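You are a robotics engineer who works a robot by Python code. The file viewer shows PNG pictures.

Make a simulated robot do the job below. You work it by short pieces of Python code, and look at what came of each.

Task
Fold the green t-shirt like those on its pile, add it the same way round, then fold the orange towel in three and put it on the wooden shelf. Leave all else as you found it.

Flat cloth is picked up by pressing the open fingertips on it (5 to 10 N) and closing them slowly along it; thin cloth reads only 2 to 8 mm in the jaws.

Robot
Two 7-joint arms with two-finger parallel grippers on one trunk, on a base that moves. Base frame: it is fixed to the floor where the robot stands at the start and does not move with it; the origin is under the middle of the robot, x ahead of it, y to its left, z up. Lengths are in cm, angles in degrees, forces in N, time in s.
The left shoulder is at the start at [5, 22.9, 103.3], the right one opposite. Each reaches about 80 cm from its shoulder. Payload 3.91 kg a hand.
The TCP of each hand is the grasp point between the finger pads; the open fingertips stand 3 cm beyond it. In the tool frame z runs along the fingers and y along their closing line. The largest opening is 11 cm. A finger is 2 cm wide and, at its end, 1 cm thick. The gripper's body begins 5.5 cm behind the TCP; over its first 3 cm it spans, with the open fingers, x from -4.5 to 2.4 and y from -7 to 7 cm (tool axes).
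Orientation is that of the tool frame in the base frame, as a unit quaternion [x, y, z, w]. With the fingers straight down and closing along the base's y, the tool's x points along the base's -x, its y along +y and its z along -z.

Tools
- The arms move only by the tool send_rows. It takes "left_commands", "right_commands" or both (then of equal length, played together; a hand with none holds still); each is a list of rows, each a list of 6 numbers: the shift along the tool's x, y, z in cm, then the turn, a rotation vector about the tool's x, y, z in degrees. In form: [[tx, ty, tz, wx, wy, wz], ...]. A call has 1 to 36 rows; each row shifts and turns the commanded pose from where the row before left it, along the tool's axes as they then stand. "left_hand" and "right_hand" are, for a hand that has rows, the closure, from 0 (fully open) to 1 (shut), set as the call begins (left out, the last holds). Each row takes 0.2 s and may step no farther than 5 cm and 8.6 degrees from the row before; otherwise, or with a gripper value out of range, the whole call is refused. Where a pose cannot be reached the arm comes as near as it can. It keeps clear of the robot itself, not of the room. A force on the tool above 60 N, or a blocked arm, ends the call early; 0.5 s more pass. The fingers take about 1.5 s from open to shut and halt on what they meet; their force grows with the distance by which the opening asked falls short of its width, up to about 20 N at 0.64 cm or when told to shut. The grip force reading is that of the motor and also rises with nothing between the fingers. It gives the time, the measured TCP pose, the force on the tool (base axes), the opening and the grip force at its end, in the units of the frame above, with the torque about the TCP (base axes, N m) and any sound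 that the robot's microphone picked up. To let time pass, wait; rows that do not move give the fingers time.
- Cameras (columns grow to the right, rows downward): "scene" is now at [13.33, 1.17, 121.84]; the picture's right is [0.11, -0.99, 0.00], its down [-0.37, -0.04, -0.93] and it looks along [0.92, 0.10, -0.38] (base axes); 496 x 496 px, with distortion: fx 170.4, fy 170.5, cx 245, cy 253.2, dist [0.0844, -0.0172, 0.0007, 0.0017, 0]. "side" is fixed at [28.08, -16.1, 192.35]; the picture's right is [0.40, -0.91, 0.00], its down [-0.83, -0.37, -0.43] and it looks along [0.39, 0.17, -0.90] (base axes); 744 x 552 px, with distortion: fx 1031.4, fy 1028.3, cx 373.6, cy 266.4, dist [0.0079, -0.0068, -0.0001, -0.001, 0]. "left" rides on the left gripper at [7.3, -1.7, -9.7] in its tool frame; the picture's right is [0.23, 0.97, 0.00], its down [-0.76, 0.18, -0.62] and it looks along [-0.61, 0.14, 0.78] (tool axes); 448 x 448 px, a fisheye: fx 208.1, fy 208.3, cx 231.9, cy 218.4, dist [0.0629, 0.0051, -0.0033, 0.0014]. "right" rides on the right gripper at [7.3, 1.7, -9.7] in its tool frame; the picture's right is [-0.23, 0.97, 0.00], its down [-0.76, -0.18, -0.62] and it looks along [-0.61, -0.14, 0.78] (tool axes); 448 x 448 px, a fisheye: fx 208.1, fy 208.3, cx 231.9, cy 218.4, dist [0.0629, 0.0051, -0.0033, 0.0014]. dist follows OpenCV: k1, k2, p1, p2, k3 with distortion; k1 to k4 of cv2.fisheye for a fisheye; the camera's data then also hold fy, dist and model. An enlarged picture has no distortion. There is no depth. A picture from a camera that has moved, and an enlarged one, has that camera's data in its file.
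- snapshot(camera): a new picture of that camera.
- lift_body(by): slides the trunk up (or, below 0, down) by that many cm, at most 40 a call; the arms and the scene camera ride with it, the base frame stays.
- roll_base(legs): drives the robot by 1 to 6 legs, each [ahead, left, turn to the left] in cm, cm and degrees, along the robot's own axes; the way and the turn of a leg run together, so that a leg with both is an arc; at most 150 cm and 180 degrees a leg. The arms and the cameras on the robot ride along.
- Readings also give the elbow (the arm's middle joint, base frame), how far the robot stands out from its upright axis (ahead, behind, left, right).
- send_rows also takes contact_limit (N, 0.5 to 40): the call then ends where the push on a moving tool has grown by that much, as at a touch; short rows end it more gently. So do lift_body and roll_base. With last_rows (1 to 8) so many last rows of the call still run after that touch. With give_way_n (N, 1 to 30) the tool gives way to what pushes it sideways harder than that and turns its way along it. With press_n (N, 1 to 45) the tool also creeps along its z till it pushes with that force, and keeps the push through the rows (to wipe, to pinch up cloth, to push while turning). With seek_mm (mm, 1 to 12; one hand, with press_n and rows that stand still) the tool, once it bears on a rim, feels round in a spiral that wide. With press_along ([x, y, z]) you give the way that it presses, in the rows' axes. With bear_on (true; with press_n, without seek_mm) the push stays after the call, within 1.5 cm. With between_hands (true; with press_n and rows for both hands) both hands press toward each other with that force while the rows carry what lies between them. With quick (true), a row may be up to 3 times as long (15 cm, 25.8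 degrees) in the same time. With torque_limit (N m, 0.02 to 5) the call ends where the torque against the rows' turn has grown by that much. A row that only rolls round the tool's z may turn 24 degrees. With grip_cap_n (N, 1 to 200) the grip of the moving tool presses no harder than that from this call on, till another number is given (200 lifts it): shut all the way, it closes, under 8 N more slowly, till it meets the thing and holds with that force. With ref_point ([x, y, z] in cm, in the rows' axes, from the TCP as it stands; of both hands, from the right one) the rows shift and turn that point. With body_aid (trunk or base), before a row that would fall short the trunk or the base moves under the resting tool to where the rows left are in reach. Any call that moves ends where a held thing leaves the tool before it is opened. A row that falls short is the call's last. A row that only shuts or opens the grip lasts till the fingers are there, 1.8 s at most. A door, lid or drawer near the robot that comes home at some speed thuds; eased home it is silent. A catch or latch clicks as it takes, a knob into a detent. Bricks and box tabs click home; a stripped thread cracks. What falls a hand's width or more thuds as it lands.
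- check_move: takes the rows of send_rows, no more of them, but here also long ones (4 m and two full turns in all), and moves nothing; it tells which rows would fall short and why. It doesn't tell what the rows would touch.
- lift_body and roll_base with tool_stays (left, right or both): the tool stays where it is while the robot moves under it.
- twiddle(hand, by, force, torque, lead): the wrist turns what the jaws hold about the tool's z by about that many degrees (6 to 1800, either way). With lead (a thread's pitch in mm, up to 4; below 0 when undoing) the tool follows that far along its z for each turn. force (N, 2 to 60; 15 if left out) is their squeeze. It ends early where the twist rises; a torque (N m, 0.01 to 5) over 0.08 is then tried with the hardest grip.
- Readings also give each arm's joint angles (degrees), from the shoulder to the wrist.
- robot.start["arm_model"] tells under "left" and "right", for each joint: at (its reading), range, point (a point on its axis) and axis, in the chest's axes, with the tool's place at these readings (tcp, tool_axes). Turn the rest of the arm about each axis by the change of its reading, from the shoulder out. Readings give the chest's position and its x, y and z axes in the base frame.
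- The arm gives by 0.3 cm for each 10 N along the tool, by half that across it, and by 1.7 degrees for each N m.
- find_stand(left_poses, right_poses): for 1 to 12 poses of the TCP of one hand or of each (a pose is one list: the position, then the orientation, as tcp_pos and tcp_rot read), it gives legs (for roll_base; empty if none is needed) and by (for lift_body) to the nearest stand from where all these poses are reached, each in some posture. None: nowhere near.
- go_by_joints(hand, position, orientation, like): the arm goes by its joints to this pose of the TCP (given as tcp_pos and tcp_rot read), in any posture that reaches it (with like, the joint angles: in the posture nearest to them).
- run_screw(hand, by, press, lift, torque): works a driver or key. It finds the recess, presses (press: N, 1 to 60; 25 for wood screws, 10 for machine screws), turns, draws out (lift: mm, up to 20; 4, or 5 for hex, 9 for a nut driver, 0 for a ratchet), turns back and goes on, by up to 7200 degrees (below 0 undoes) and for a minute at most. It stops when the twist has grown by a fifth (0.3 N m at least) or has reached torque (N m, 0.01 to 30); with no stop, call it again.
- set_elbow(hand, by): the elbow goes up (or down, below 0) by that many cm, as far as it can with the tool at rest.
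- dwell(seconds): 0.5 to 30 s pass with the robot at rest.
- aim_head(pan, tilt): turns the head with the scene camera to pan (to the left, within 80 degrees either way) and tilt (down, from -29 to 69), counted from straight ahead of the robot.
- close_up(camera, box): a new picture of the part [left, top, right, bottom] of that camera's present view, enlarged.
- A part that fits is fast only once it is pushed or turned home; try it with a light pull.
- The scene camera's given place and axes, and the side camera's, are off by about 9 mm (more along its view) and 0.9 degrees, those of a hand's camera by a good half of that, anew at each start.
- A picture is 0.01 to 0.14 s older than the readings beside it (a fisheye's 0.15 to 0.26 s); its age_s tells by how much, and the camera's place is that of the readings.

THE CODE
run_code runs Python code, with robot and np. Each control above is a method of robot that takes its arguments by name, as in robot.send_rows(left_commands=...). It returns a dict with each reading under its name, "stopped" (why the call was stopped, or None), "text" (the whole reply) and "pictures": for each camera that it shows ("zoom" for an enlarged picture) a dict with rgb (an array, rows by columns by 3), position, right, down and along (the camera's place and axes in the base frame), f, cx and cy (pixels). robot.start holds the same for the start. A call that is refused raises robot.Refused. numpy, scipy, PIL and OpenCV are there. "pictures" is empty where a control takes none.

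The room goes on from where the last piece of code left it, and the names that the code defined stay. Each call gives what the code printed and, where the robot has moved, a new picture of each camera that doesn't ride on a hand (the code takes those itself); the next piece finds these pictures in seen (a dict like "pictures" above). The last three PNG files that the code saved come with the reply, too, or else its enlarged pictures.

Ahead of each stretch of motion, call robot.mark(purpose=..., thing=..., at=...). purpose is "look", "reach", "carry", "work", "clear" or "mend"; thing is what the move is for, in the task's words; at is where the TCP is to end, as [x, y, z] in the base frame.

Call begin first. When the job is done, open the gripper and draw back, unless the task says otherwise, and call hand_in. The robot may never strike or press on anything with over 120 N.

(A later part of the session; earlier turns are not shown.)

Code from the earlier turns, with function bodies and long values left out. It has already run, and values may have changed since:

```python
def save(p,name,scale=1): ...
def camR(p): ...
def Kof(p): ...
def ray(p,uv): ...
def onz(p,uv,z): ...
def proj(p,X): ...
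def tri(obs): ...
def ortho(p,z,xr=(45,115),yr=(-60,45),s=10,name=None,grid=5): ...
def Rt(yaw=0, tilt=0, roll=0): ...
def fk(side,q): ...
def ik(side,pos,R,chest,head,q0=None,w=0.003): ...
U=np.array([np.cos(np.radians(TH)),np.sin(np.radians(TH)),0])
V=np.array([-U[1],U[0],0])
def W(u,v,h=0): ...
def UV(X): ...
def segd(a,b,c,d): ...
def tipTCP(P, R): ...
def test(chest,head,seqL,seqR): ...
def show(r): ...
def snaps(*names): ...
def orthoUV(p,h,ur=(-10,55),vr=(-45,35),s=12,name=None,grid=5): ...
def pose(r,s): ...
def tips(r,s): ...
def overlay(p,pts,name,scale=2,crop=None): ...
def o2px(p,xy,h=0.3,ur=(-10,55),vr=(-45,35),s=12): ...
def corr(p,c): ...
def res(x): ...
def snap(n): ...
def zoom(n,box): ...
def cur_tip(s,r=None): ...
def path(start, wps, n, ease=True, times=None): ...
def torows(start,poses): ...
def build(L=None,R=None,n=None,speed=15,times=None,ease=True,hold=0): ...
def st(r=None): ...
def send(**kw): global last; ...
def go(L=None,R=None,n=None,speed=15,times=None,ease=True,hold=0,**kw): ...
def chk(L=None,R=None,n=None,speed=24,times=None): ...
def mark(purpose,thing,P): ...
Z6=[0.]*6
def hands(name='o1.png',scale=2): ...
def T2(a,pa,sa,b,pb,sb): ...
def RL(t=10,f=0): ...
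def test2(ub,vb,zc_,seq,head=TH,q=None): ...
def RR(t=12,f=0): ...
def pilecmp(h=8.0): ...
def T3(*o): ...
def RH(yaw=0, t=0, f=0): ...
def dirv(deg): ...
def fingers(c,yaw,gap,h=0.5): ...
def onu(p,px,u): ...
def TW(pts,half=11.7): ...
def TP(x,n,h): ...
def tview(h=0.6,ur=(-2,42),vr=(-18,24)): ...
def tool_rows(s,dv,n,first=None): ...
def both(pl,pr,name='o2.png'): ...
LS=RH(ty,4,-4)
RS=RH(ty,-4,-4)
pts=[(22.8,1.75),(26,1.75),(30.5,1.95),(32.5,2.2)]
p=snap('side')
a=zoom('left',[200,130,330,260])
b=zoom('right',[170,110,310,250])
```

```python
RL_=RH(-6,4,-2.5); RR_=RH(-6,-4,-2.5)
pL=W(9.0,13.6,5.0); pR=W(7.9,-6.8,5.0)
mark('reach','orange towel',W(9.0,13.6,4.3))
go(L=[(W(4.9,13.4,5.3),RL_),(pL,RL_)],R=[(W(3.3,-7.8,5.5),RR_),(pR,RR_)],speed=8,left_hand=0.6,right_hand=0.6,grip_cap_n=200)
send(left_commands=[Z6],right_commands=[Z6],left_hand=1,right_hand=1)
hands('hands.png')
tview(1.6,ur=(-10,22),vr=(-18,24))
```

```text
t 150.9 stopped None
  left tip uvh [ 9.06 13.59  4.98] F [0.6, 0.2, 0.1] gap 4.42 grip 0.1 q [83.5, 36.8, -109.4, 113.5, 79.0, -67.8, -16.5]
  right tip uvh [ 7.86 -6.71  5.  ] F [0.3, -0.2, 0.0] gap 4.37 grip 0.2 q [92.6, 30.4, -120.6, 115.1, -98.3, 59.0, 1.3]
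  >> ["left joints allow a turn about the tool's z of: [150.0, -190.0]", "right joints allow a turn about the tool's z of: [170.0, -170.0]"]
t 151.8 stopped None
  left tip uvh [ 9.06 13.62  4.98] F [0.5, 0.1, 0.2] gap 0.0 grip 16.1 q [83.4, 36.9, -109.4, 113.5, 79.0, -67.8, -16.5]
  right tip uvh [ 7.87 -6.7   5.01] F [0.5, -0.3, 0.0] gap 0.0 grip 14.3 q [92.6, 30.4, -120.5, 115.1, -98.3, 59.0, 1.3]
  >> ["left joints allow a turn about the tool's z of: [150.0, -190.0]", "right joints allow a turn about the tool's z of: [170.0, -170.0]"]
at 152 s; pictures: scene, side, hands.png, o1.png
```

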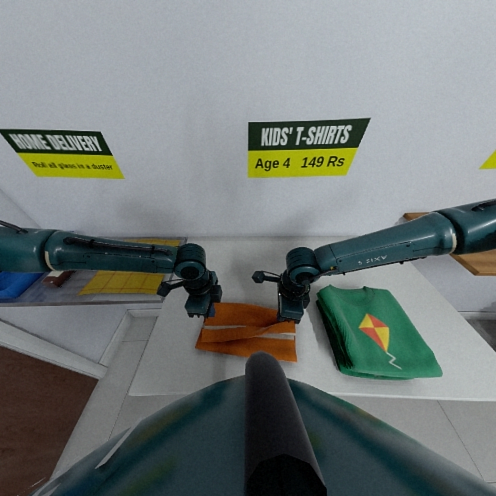

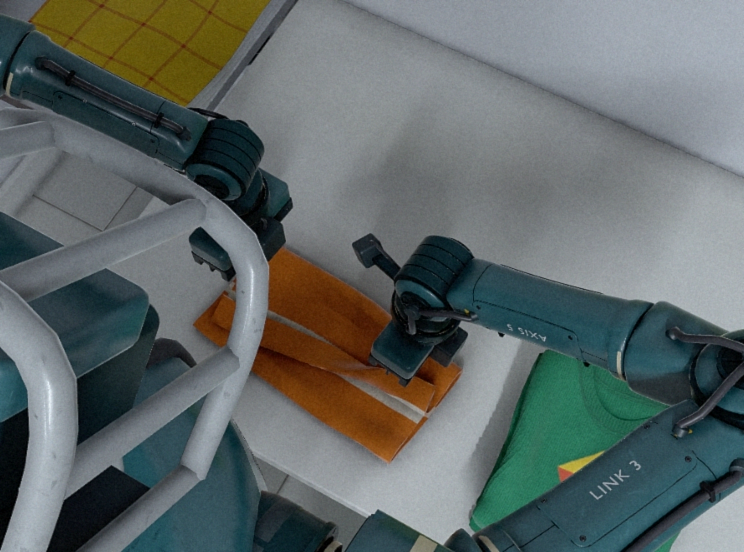

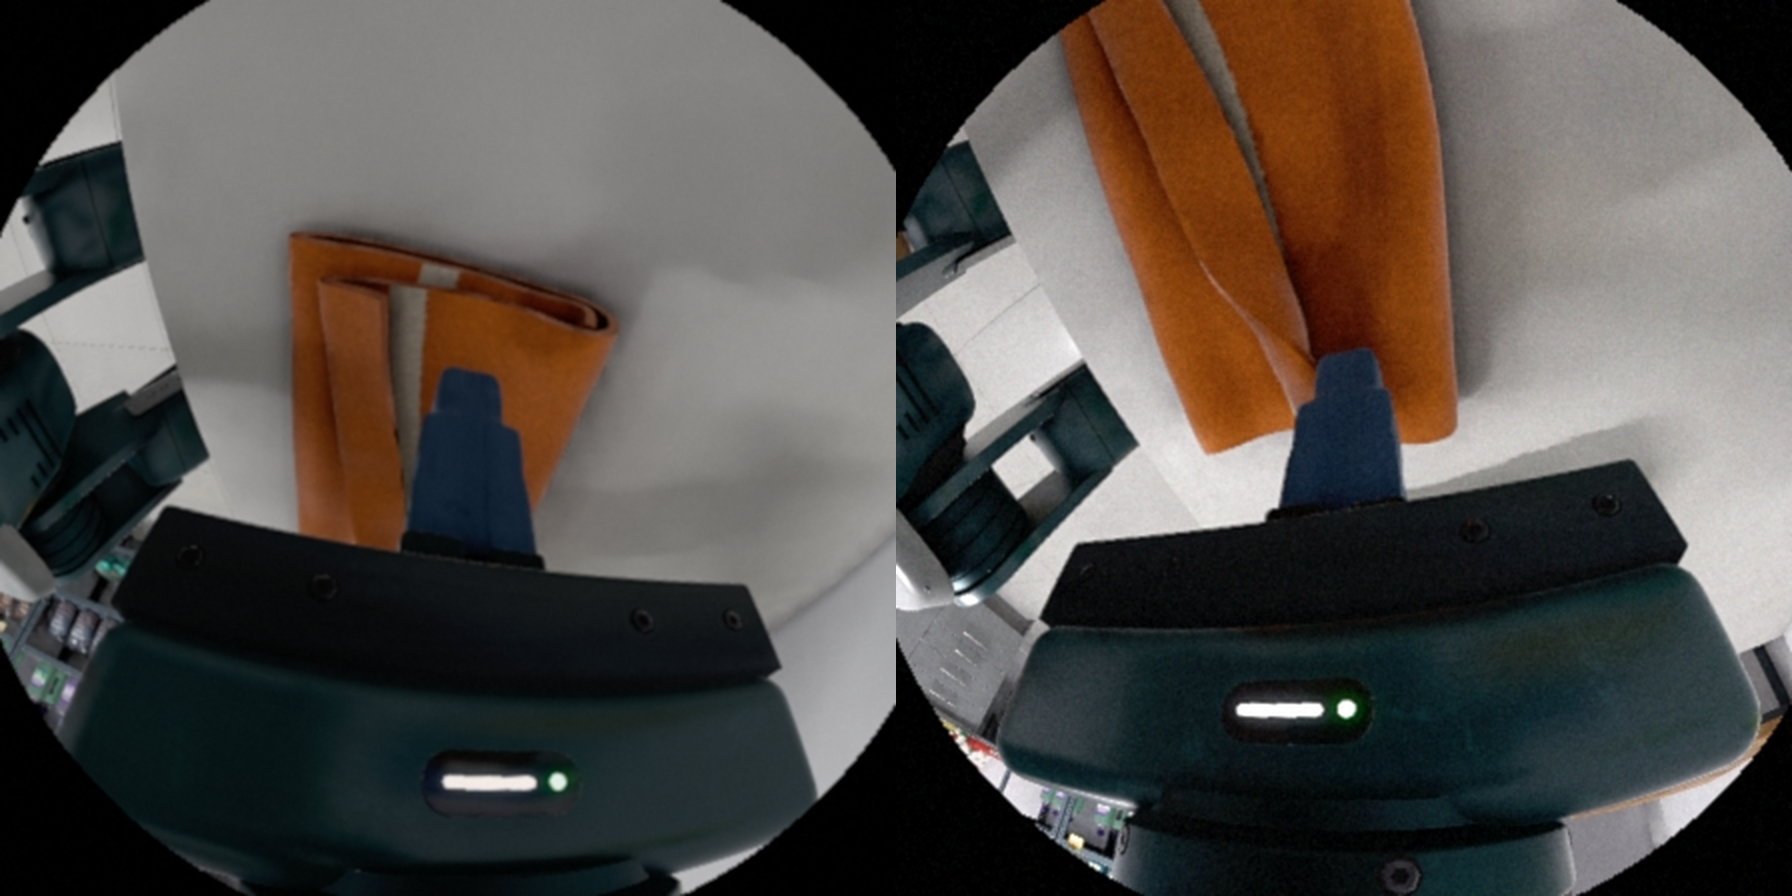

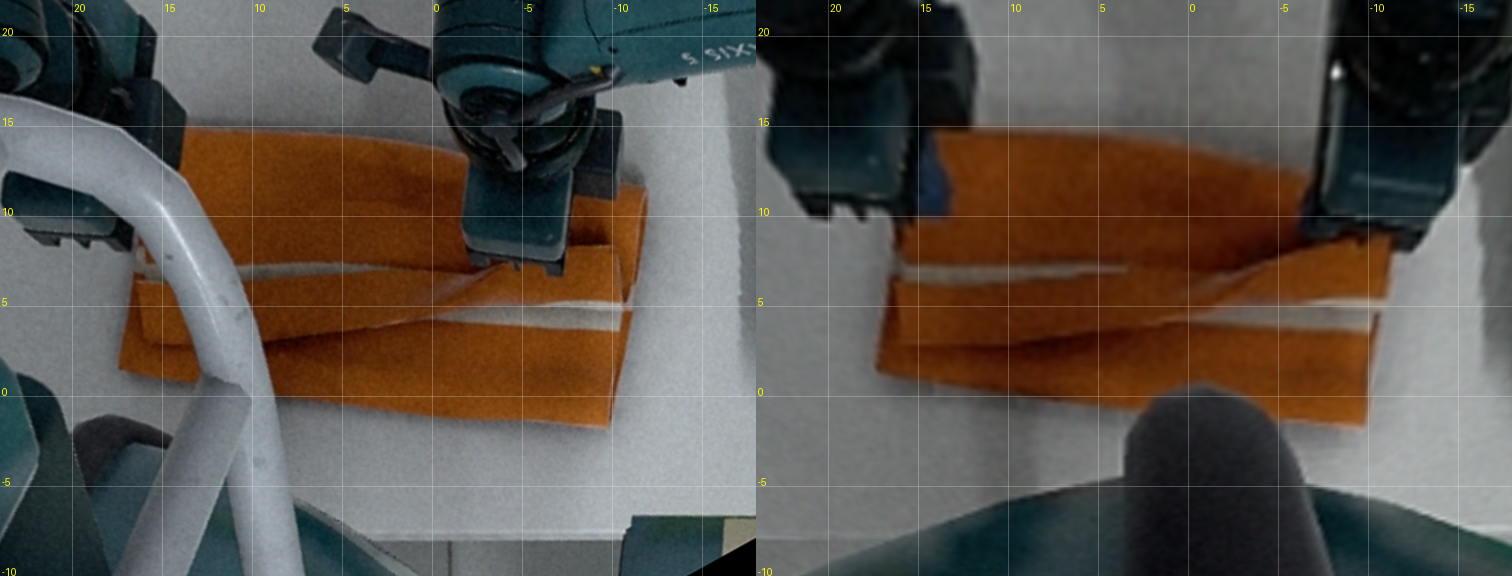

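```python
b=zoom('right',[150,110,290,250]); save(b,'zr.png',2)
s1=zoom('side',[340,330,480,470]); save(s1,'zs.png',2)
s2=zoom('scene',[240,290,320,370]); save(s2,'zc.png',2)
```

```text
at 152 s; pictures: zr.png, zs.png, zc.png
```

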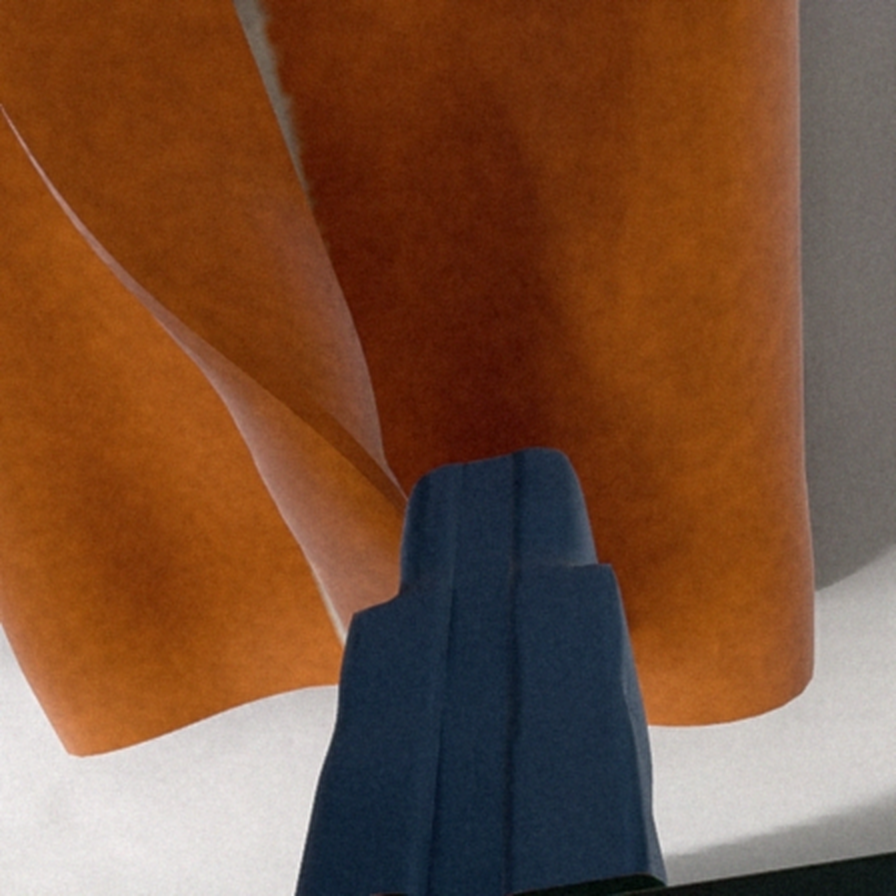

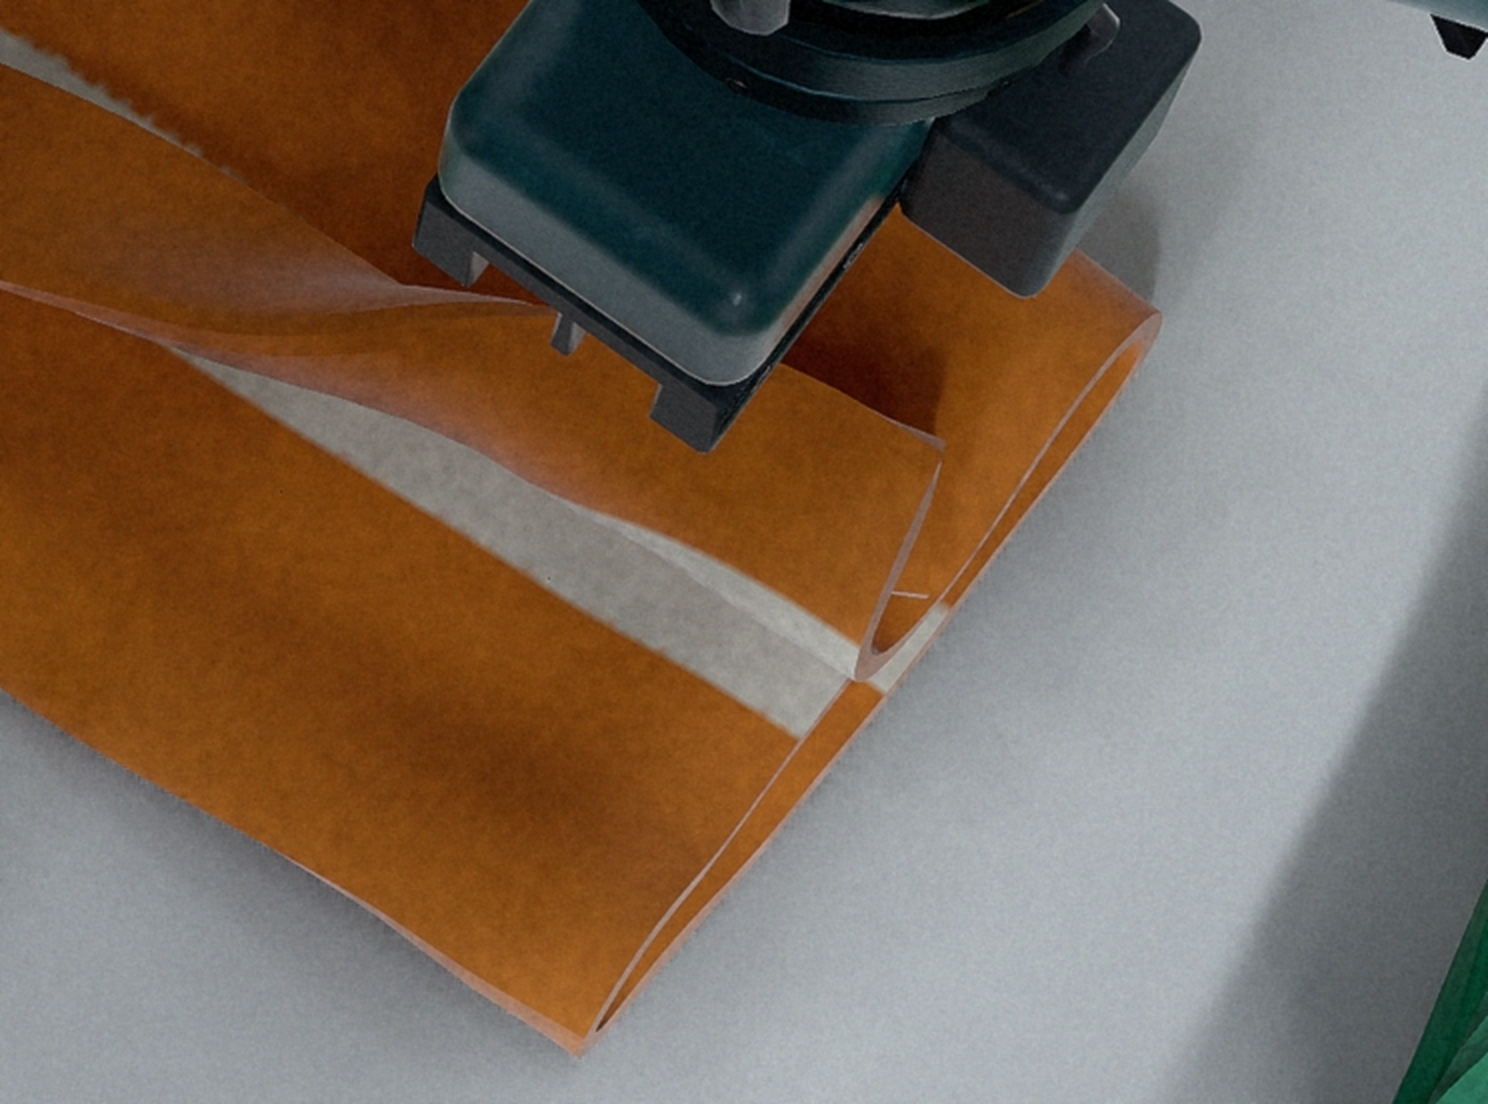

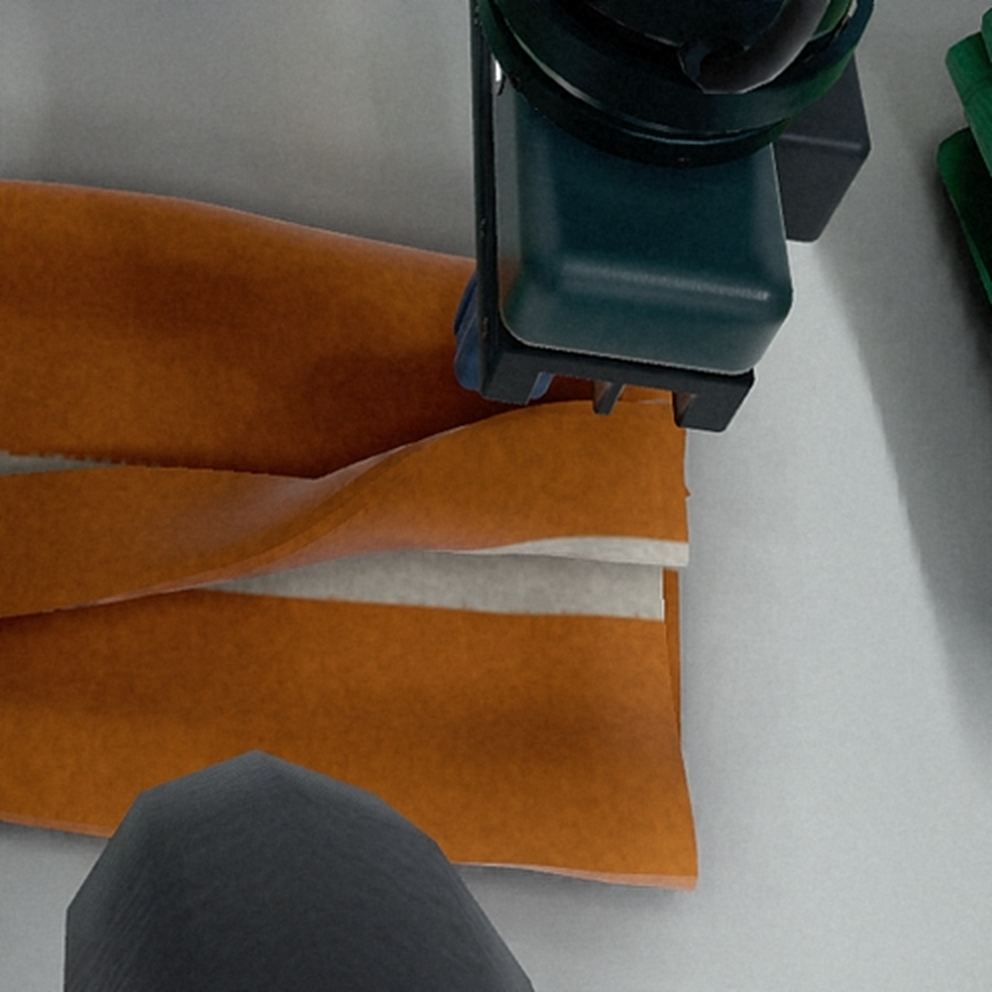

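```python
print('apex',T3((s1,(940,445),2),(s2,(685,402),2)))
print('crease',T3((s1,(858,675),2),(s2,(688,566),2)))
print('F1 corner',T3((s1,(582,1052),2),(s2,(697,886),2)))
print('tailcorner',T3((s1,(928,596),2),(s2,(690,493),2)))
print('twist',T3((s1,(402,287),2),(s2,(320,477),2)))
ptsL=[W(u,13.6,1.3) for u in (0,2,4,6,7,8,9,10,12,14)]
ptsR=[W(u,v,1.3) for u in (0,2,4,6,8,9,10,12) for v in (-6.8,-3)]
both(np.array(ptsL),np.array(ptsR))
```

```text
apex (array([  6.97, -10.59,   5.46]), [0.09, 0.09])
crease (array([  4.49, -10.8 ,   2.34]), [0.07, 0.07])
F1 corner (array([-1.79, -9.9 ,  1.63]), [0.02, 0.02])
tailcorner (array([  5.99, -11.12,   2.53]), [0.0, 0.0])
twist (array([ 6.4 , -2.53,  2.45]), [0.03, 0.03])
at 152 s; pictures: o2.png
```

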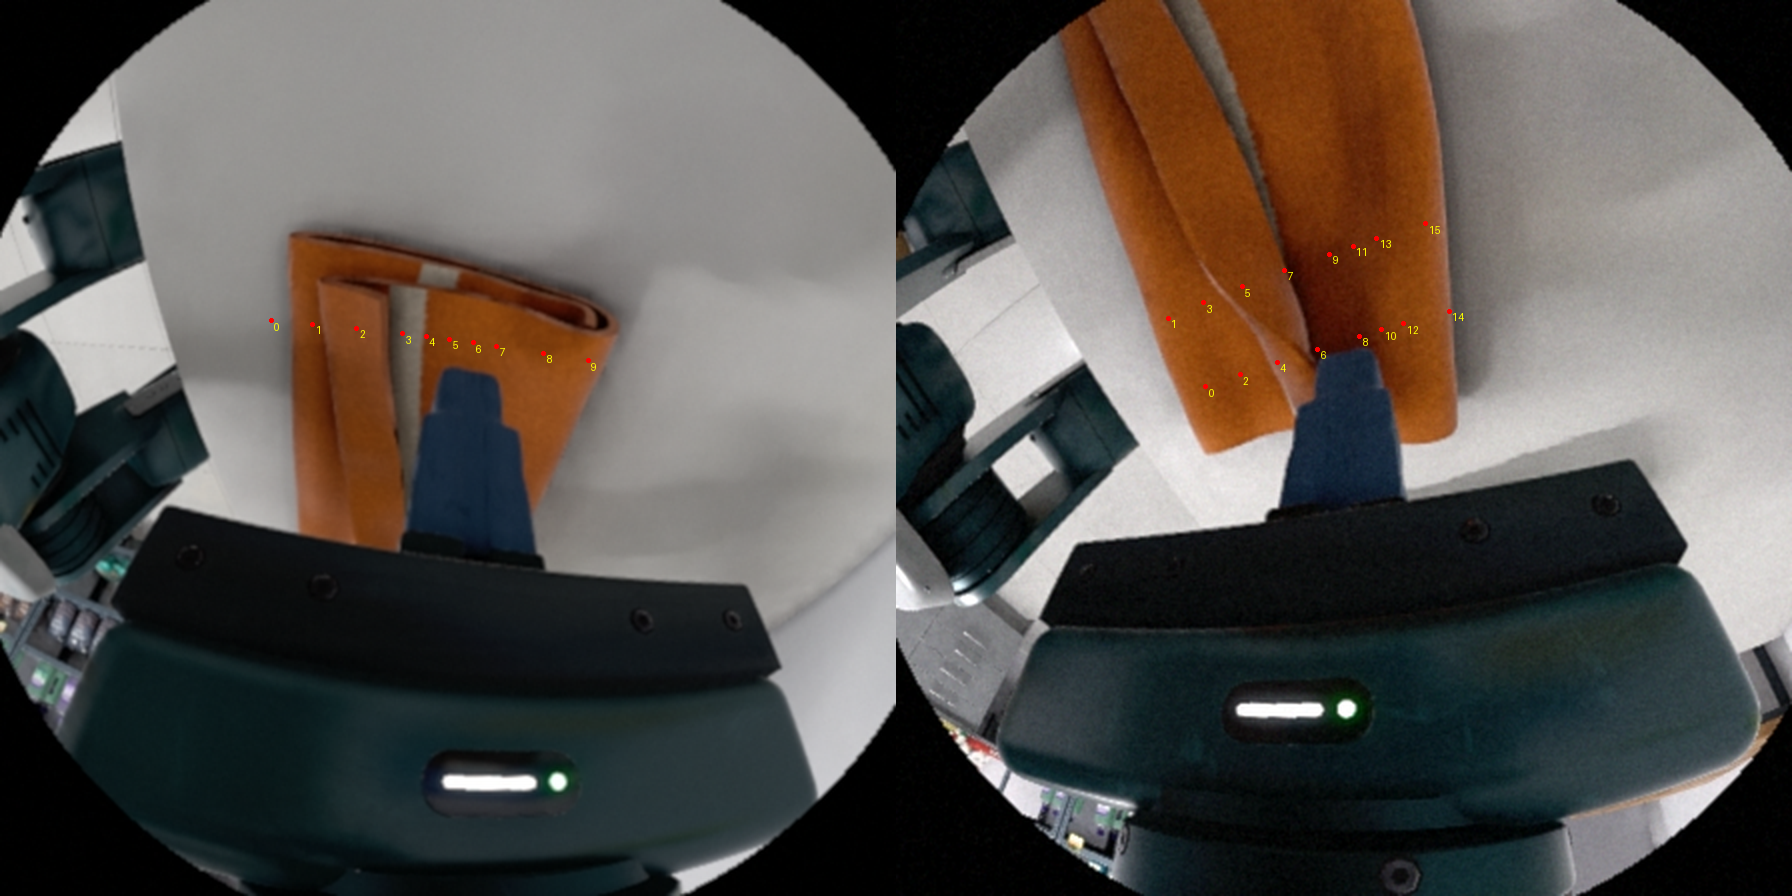

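```python
mark('work','orange towel',W(7.3,13.4,4.2))
go(L=[(W(7.4,13.4,3.6),RL_)],R=[(W(8.7,-6.9,3.9),RR_)],speed=5,ease=False)
go(L=[(W(7.2,13.4,0.7),RL_)],R=[(W(8.5,-6.9,0.7),RR_)],n=8,ease=False,contact_limit=4)
send(left_commands=[Z6]*3,right_commands=[Z6]*3,press_n=4)
hands('hands.png')
```

```text
t 152.9 stopped None
  left tip uvh [ 7.39 13.39  3.56] F [0.6, 0.1, -0.2] gap 0.0 grip 16.0 q [82.7, 36.4, -111.7, 115.6, 76.2, -66.1, -13.6]
  right tip uvh [ 8.7  -7.    3.92] F [0.4, 0.0, 0.3] gap 0.0 grip 13.7 q [92.4, 30.2, -122.0, 113.3, -98.7, 56.9, 0.0]
  >> ["left joints allow a turn about the tool's z of: [160.0, -190.0]", "right joints allow a turn about the tool's z of: [180.0, -170.0]"]
t 155.1 stopped stopped in row 8 (right hand): the force on the tool changed by as much as was asked; the commanded pose now lies on the row's line, as far along as the tool got
  left tip uvh [ 7.21 13.4   1.31] F [0.9, 0.2, 1.9] gap 0.0 grip 16.2 q [80.0, 35.4, -112.8, 113.6, 73.3, -64.6, -13.4]
  right tip uvh [ 8.6  -6.91  1.46] F [0.9, -0.4, 3.2] gap 0.0 grip 13.5 q [89.0, 29.1, -122.8, 110.5, -100.8, 55.2, -0.3]
  >> ["left joints allow a turn about the tool's z of: [160.0, -190.0]", "right joints allow a turn about the tool's z of: [180.0, -170.0]", "stopped in row 8 (right hand): the force on the tool changed by as much as was asked; the commanded pose now lies on the row's line, as far along as the tool got"]
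t 156.0 stopped None
  left tip uvh [ 7.19 13.41  1.17] F [0.8, 0.3, 3.5] gap 0.0 grip 15.5 q [79.8, 35.3, -112.9, 113.4, 73.1, -64.5, -13.4]
  right tip uvh [ 8.55 -6.91  1.43] F [1.6, -0.4, 3.3] gap 0.0 grip 14.0 q [89.0, 29.1, -122.9, 110.7, -101.0, 55.2, -0.1]
  >> ["left joints allow a turn about the tool's z of: [160.0, -190.0]", "right joints allow a turn about the tool's z of: [180.0, -170.0]"]
at 156 s; pictures: scene, side, hands.png
```

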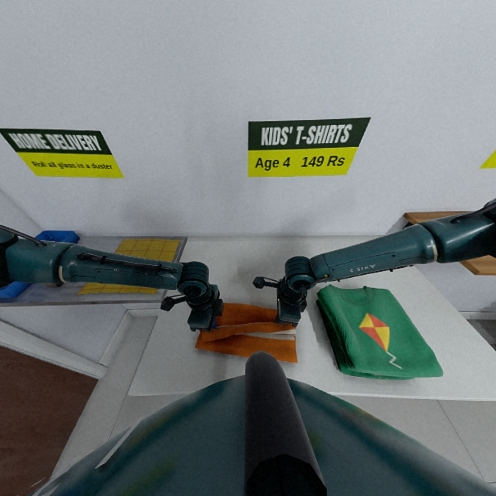

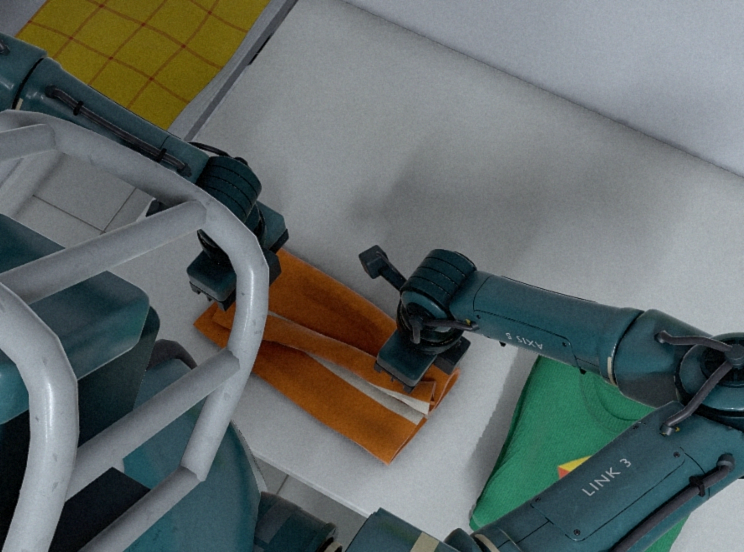

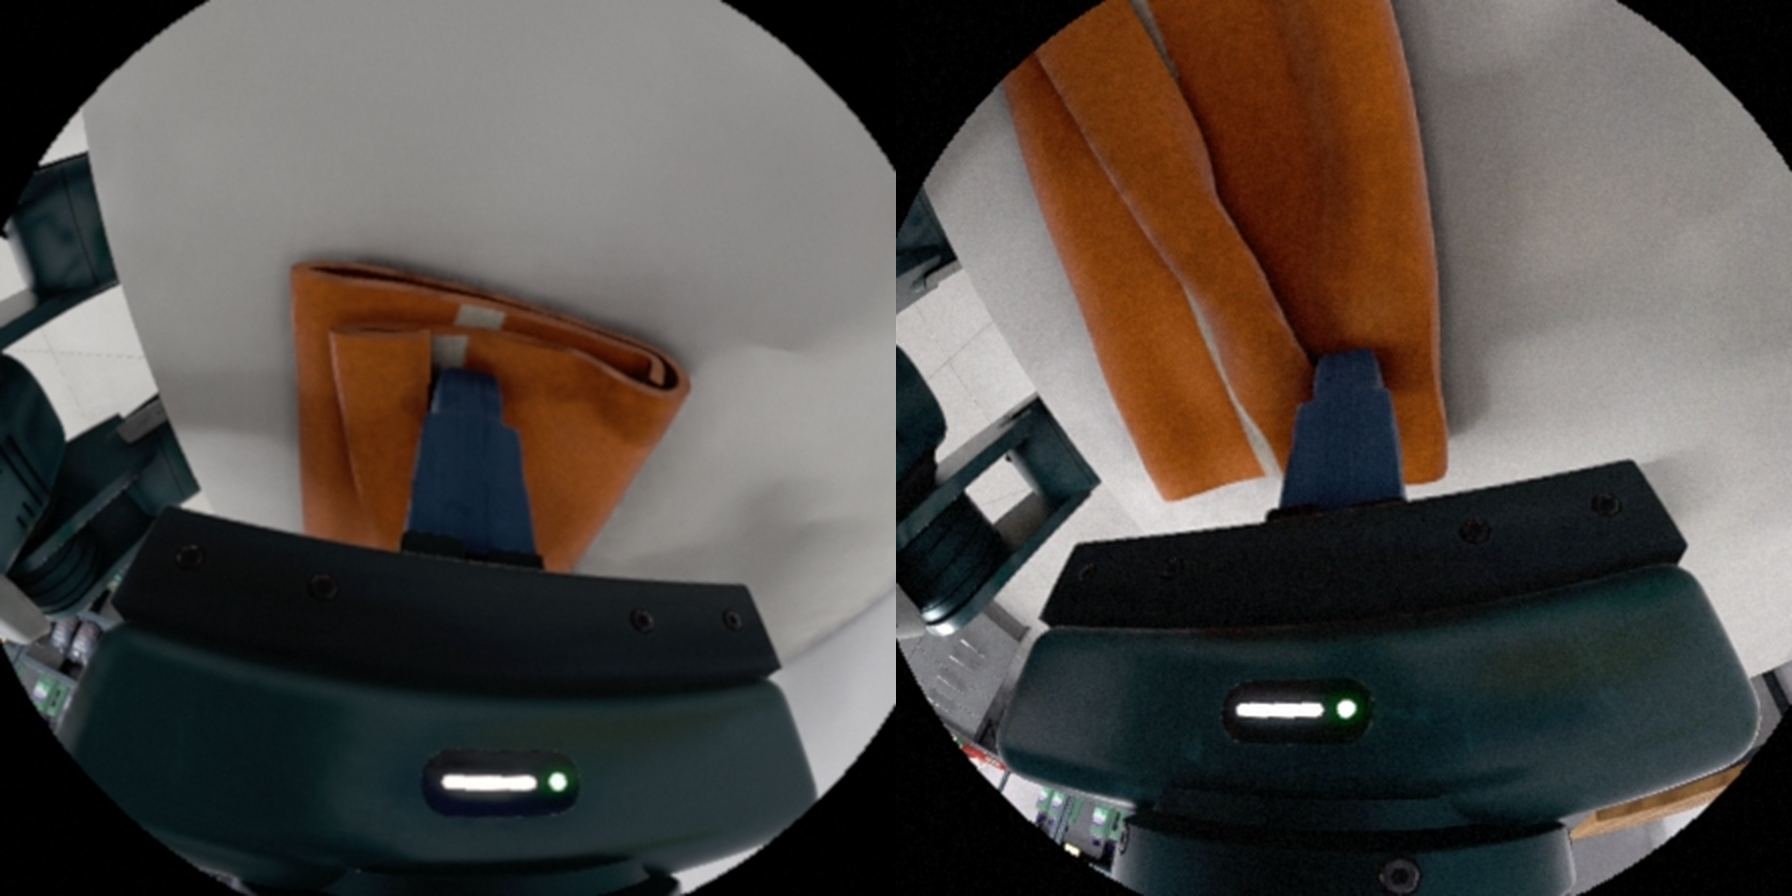

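```python
d6=U*np.cos(np.radians(-6))+V*np.sin(np.radians(-6))
mark('work','orange towel',W(3.0,13.8,4.2))
lr=tool_rows('left',-4.3*d6,6)+[Z6]*2
rr=tool_rows('right',-5.4*d6,7)+[Z6]
send(left_commands=lr,right_commands=rr,press_n=4,left_hand=0.22,right_hand=0.02)
hands('hands.png')
tview(1.6,ur=(-10,22),vr=(-18,24))
```

```text
t 157.8 stopped None
  left tip uvh [ 2.92 13.67  1.26] F [0.2, -1.8, 4.0] gap 8.54 grip 0.0 q [78.3, 37.6, -114.3, 121.9, 66.9, -65.5, -6.0]
  right tip uvh [ 3.16 -6.31  1.4 ] F [2.7, 1.6, 2.0] gap 10.72 grip 0.0 q [87.6, 29.3, -124.0, 120.4, -109.7, 56.7, 12.0]
  >> ["left joints allow a turn about the tool's z of: [180.0, -190.0]", "right joints allow a turn about the tool's z of: [170.0, -190.0]"]
at 158 s; pictures: scene, side, hands.png, o1.png
```

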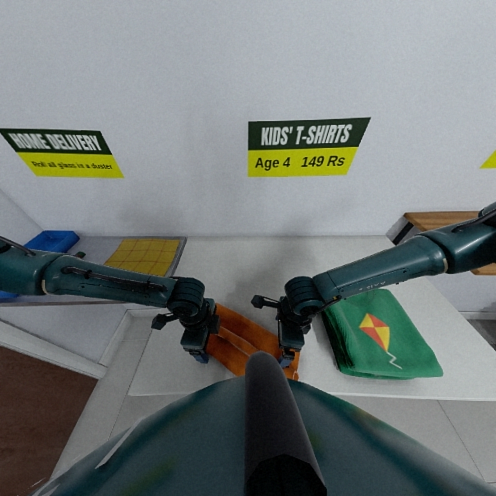

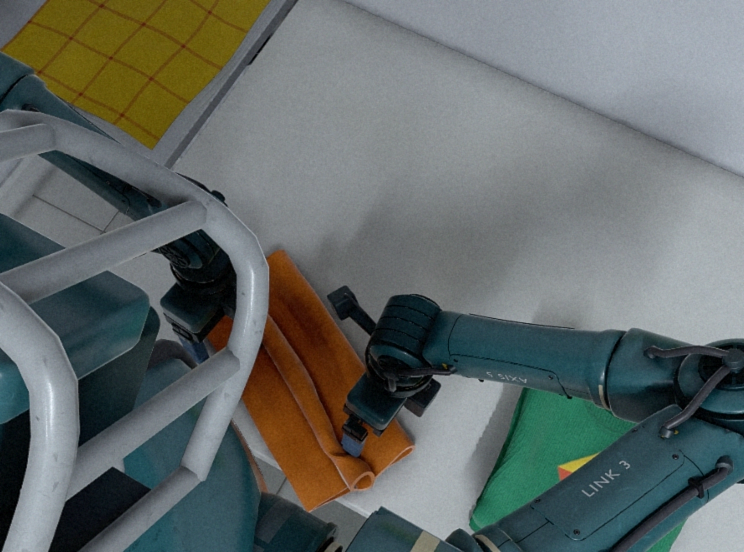

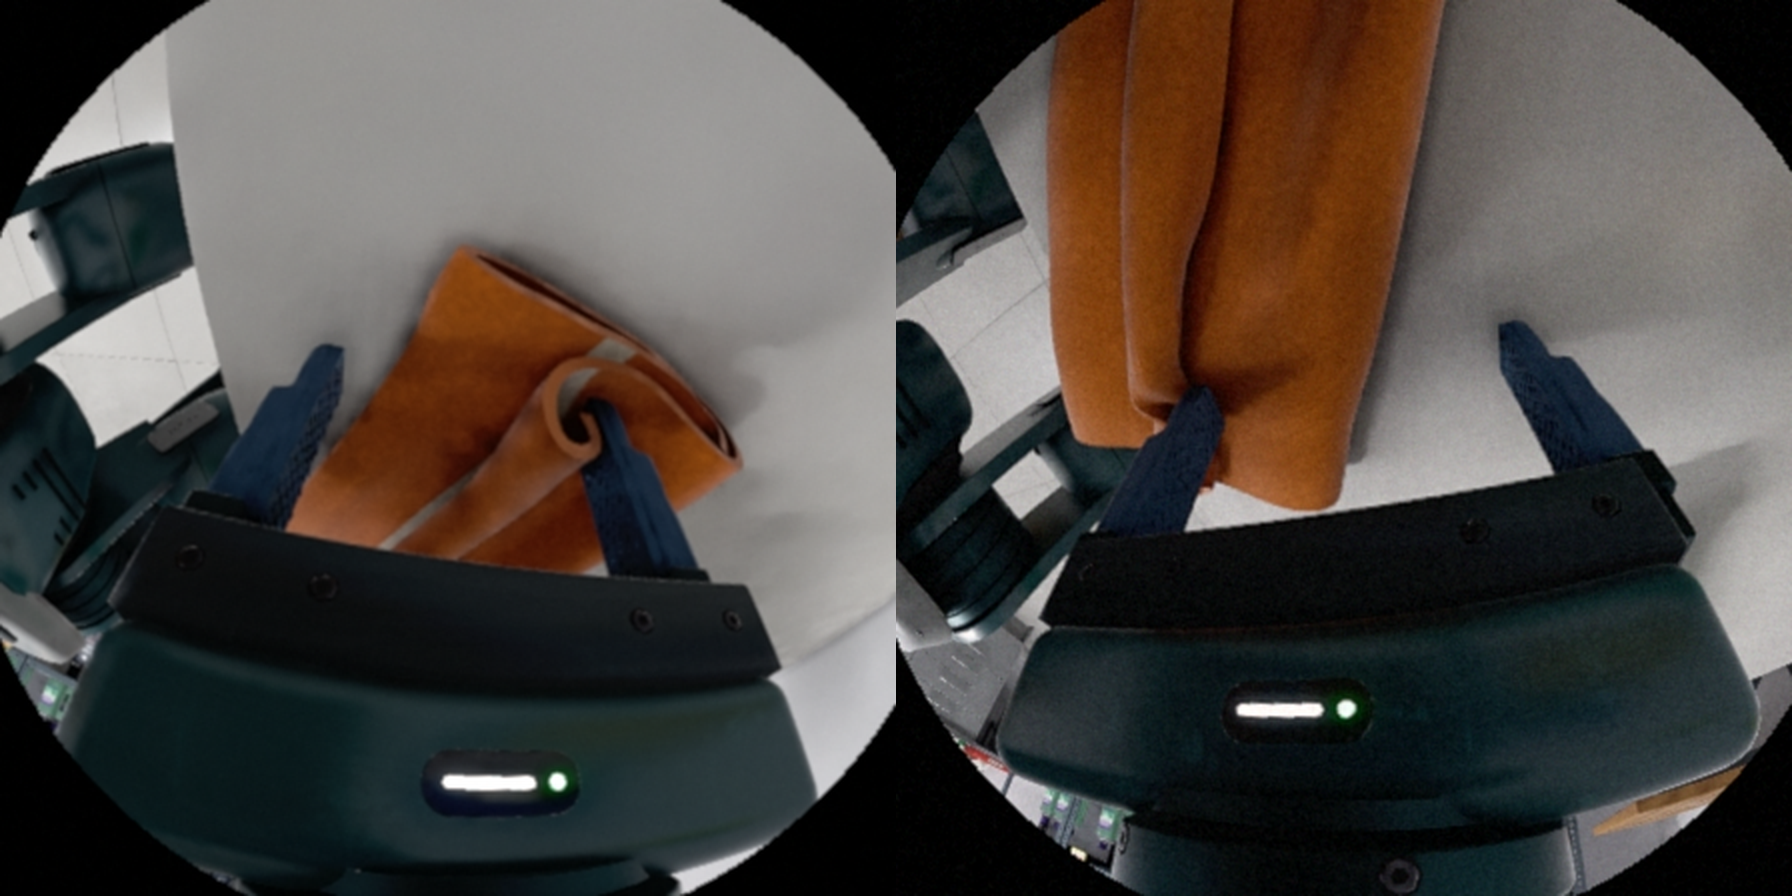

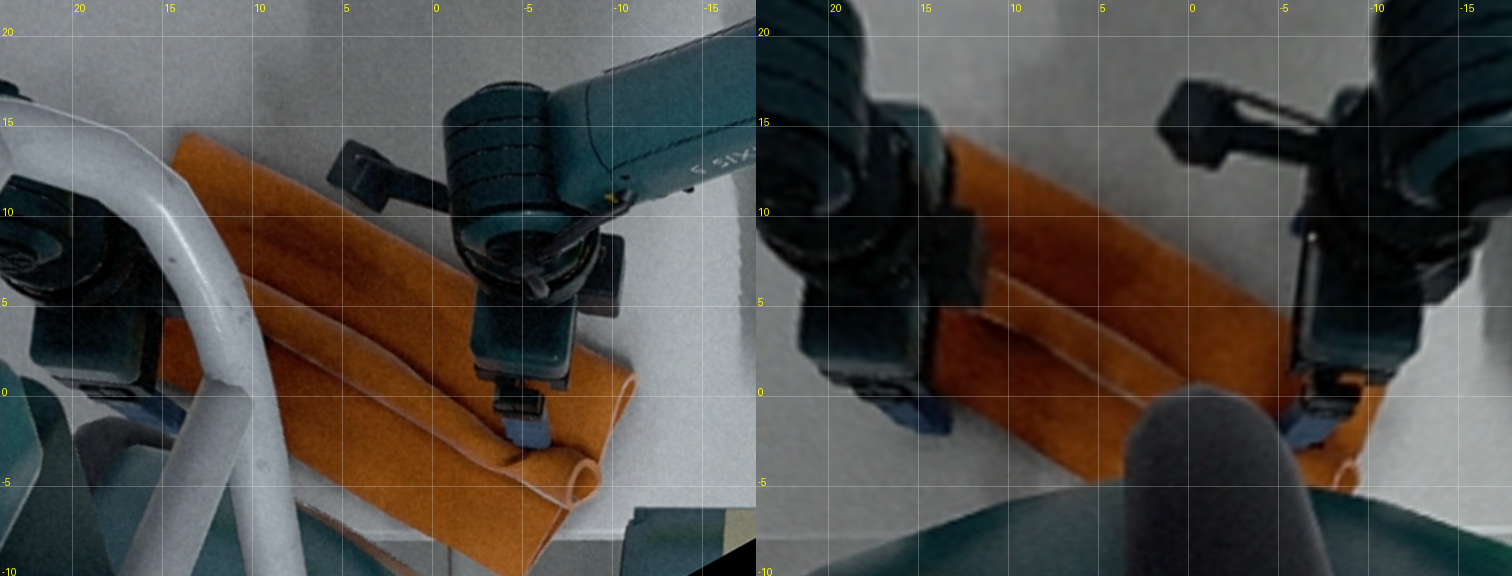

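```python
a=zoom('left',[240,140,380,280]); save(a,'zl.png',2)
b=zoom('right',[70,130,230,290]); save(b,'zr.png',2)
s1=zoom('side',[280,390,430,540]); save(s1,'zs.png',2)
```

```text
at 158 s; pictures: zl.png, zr.png, zs.png
```

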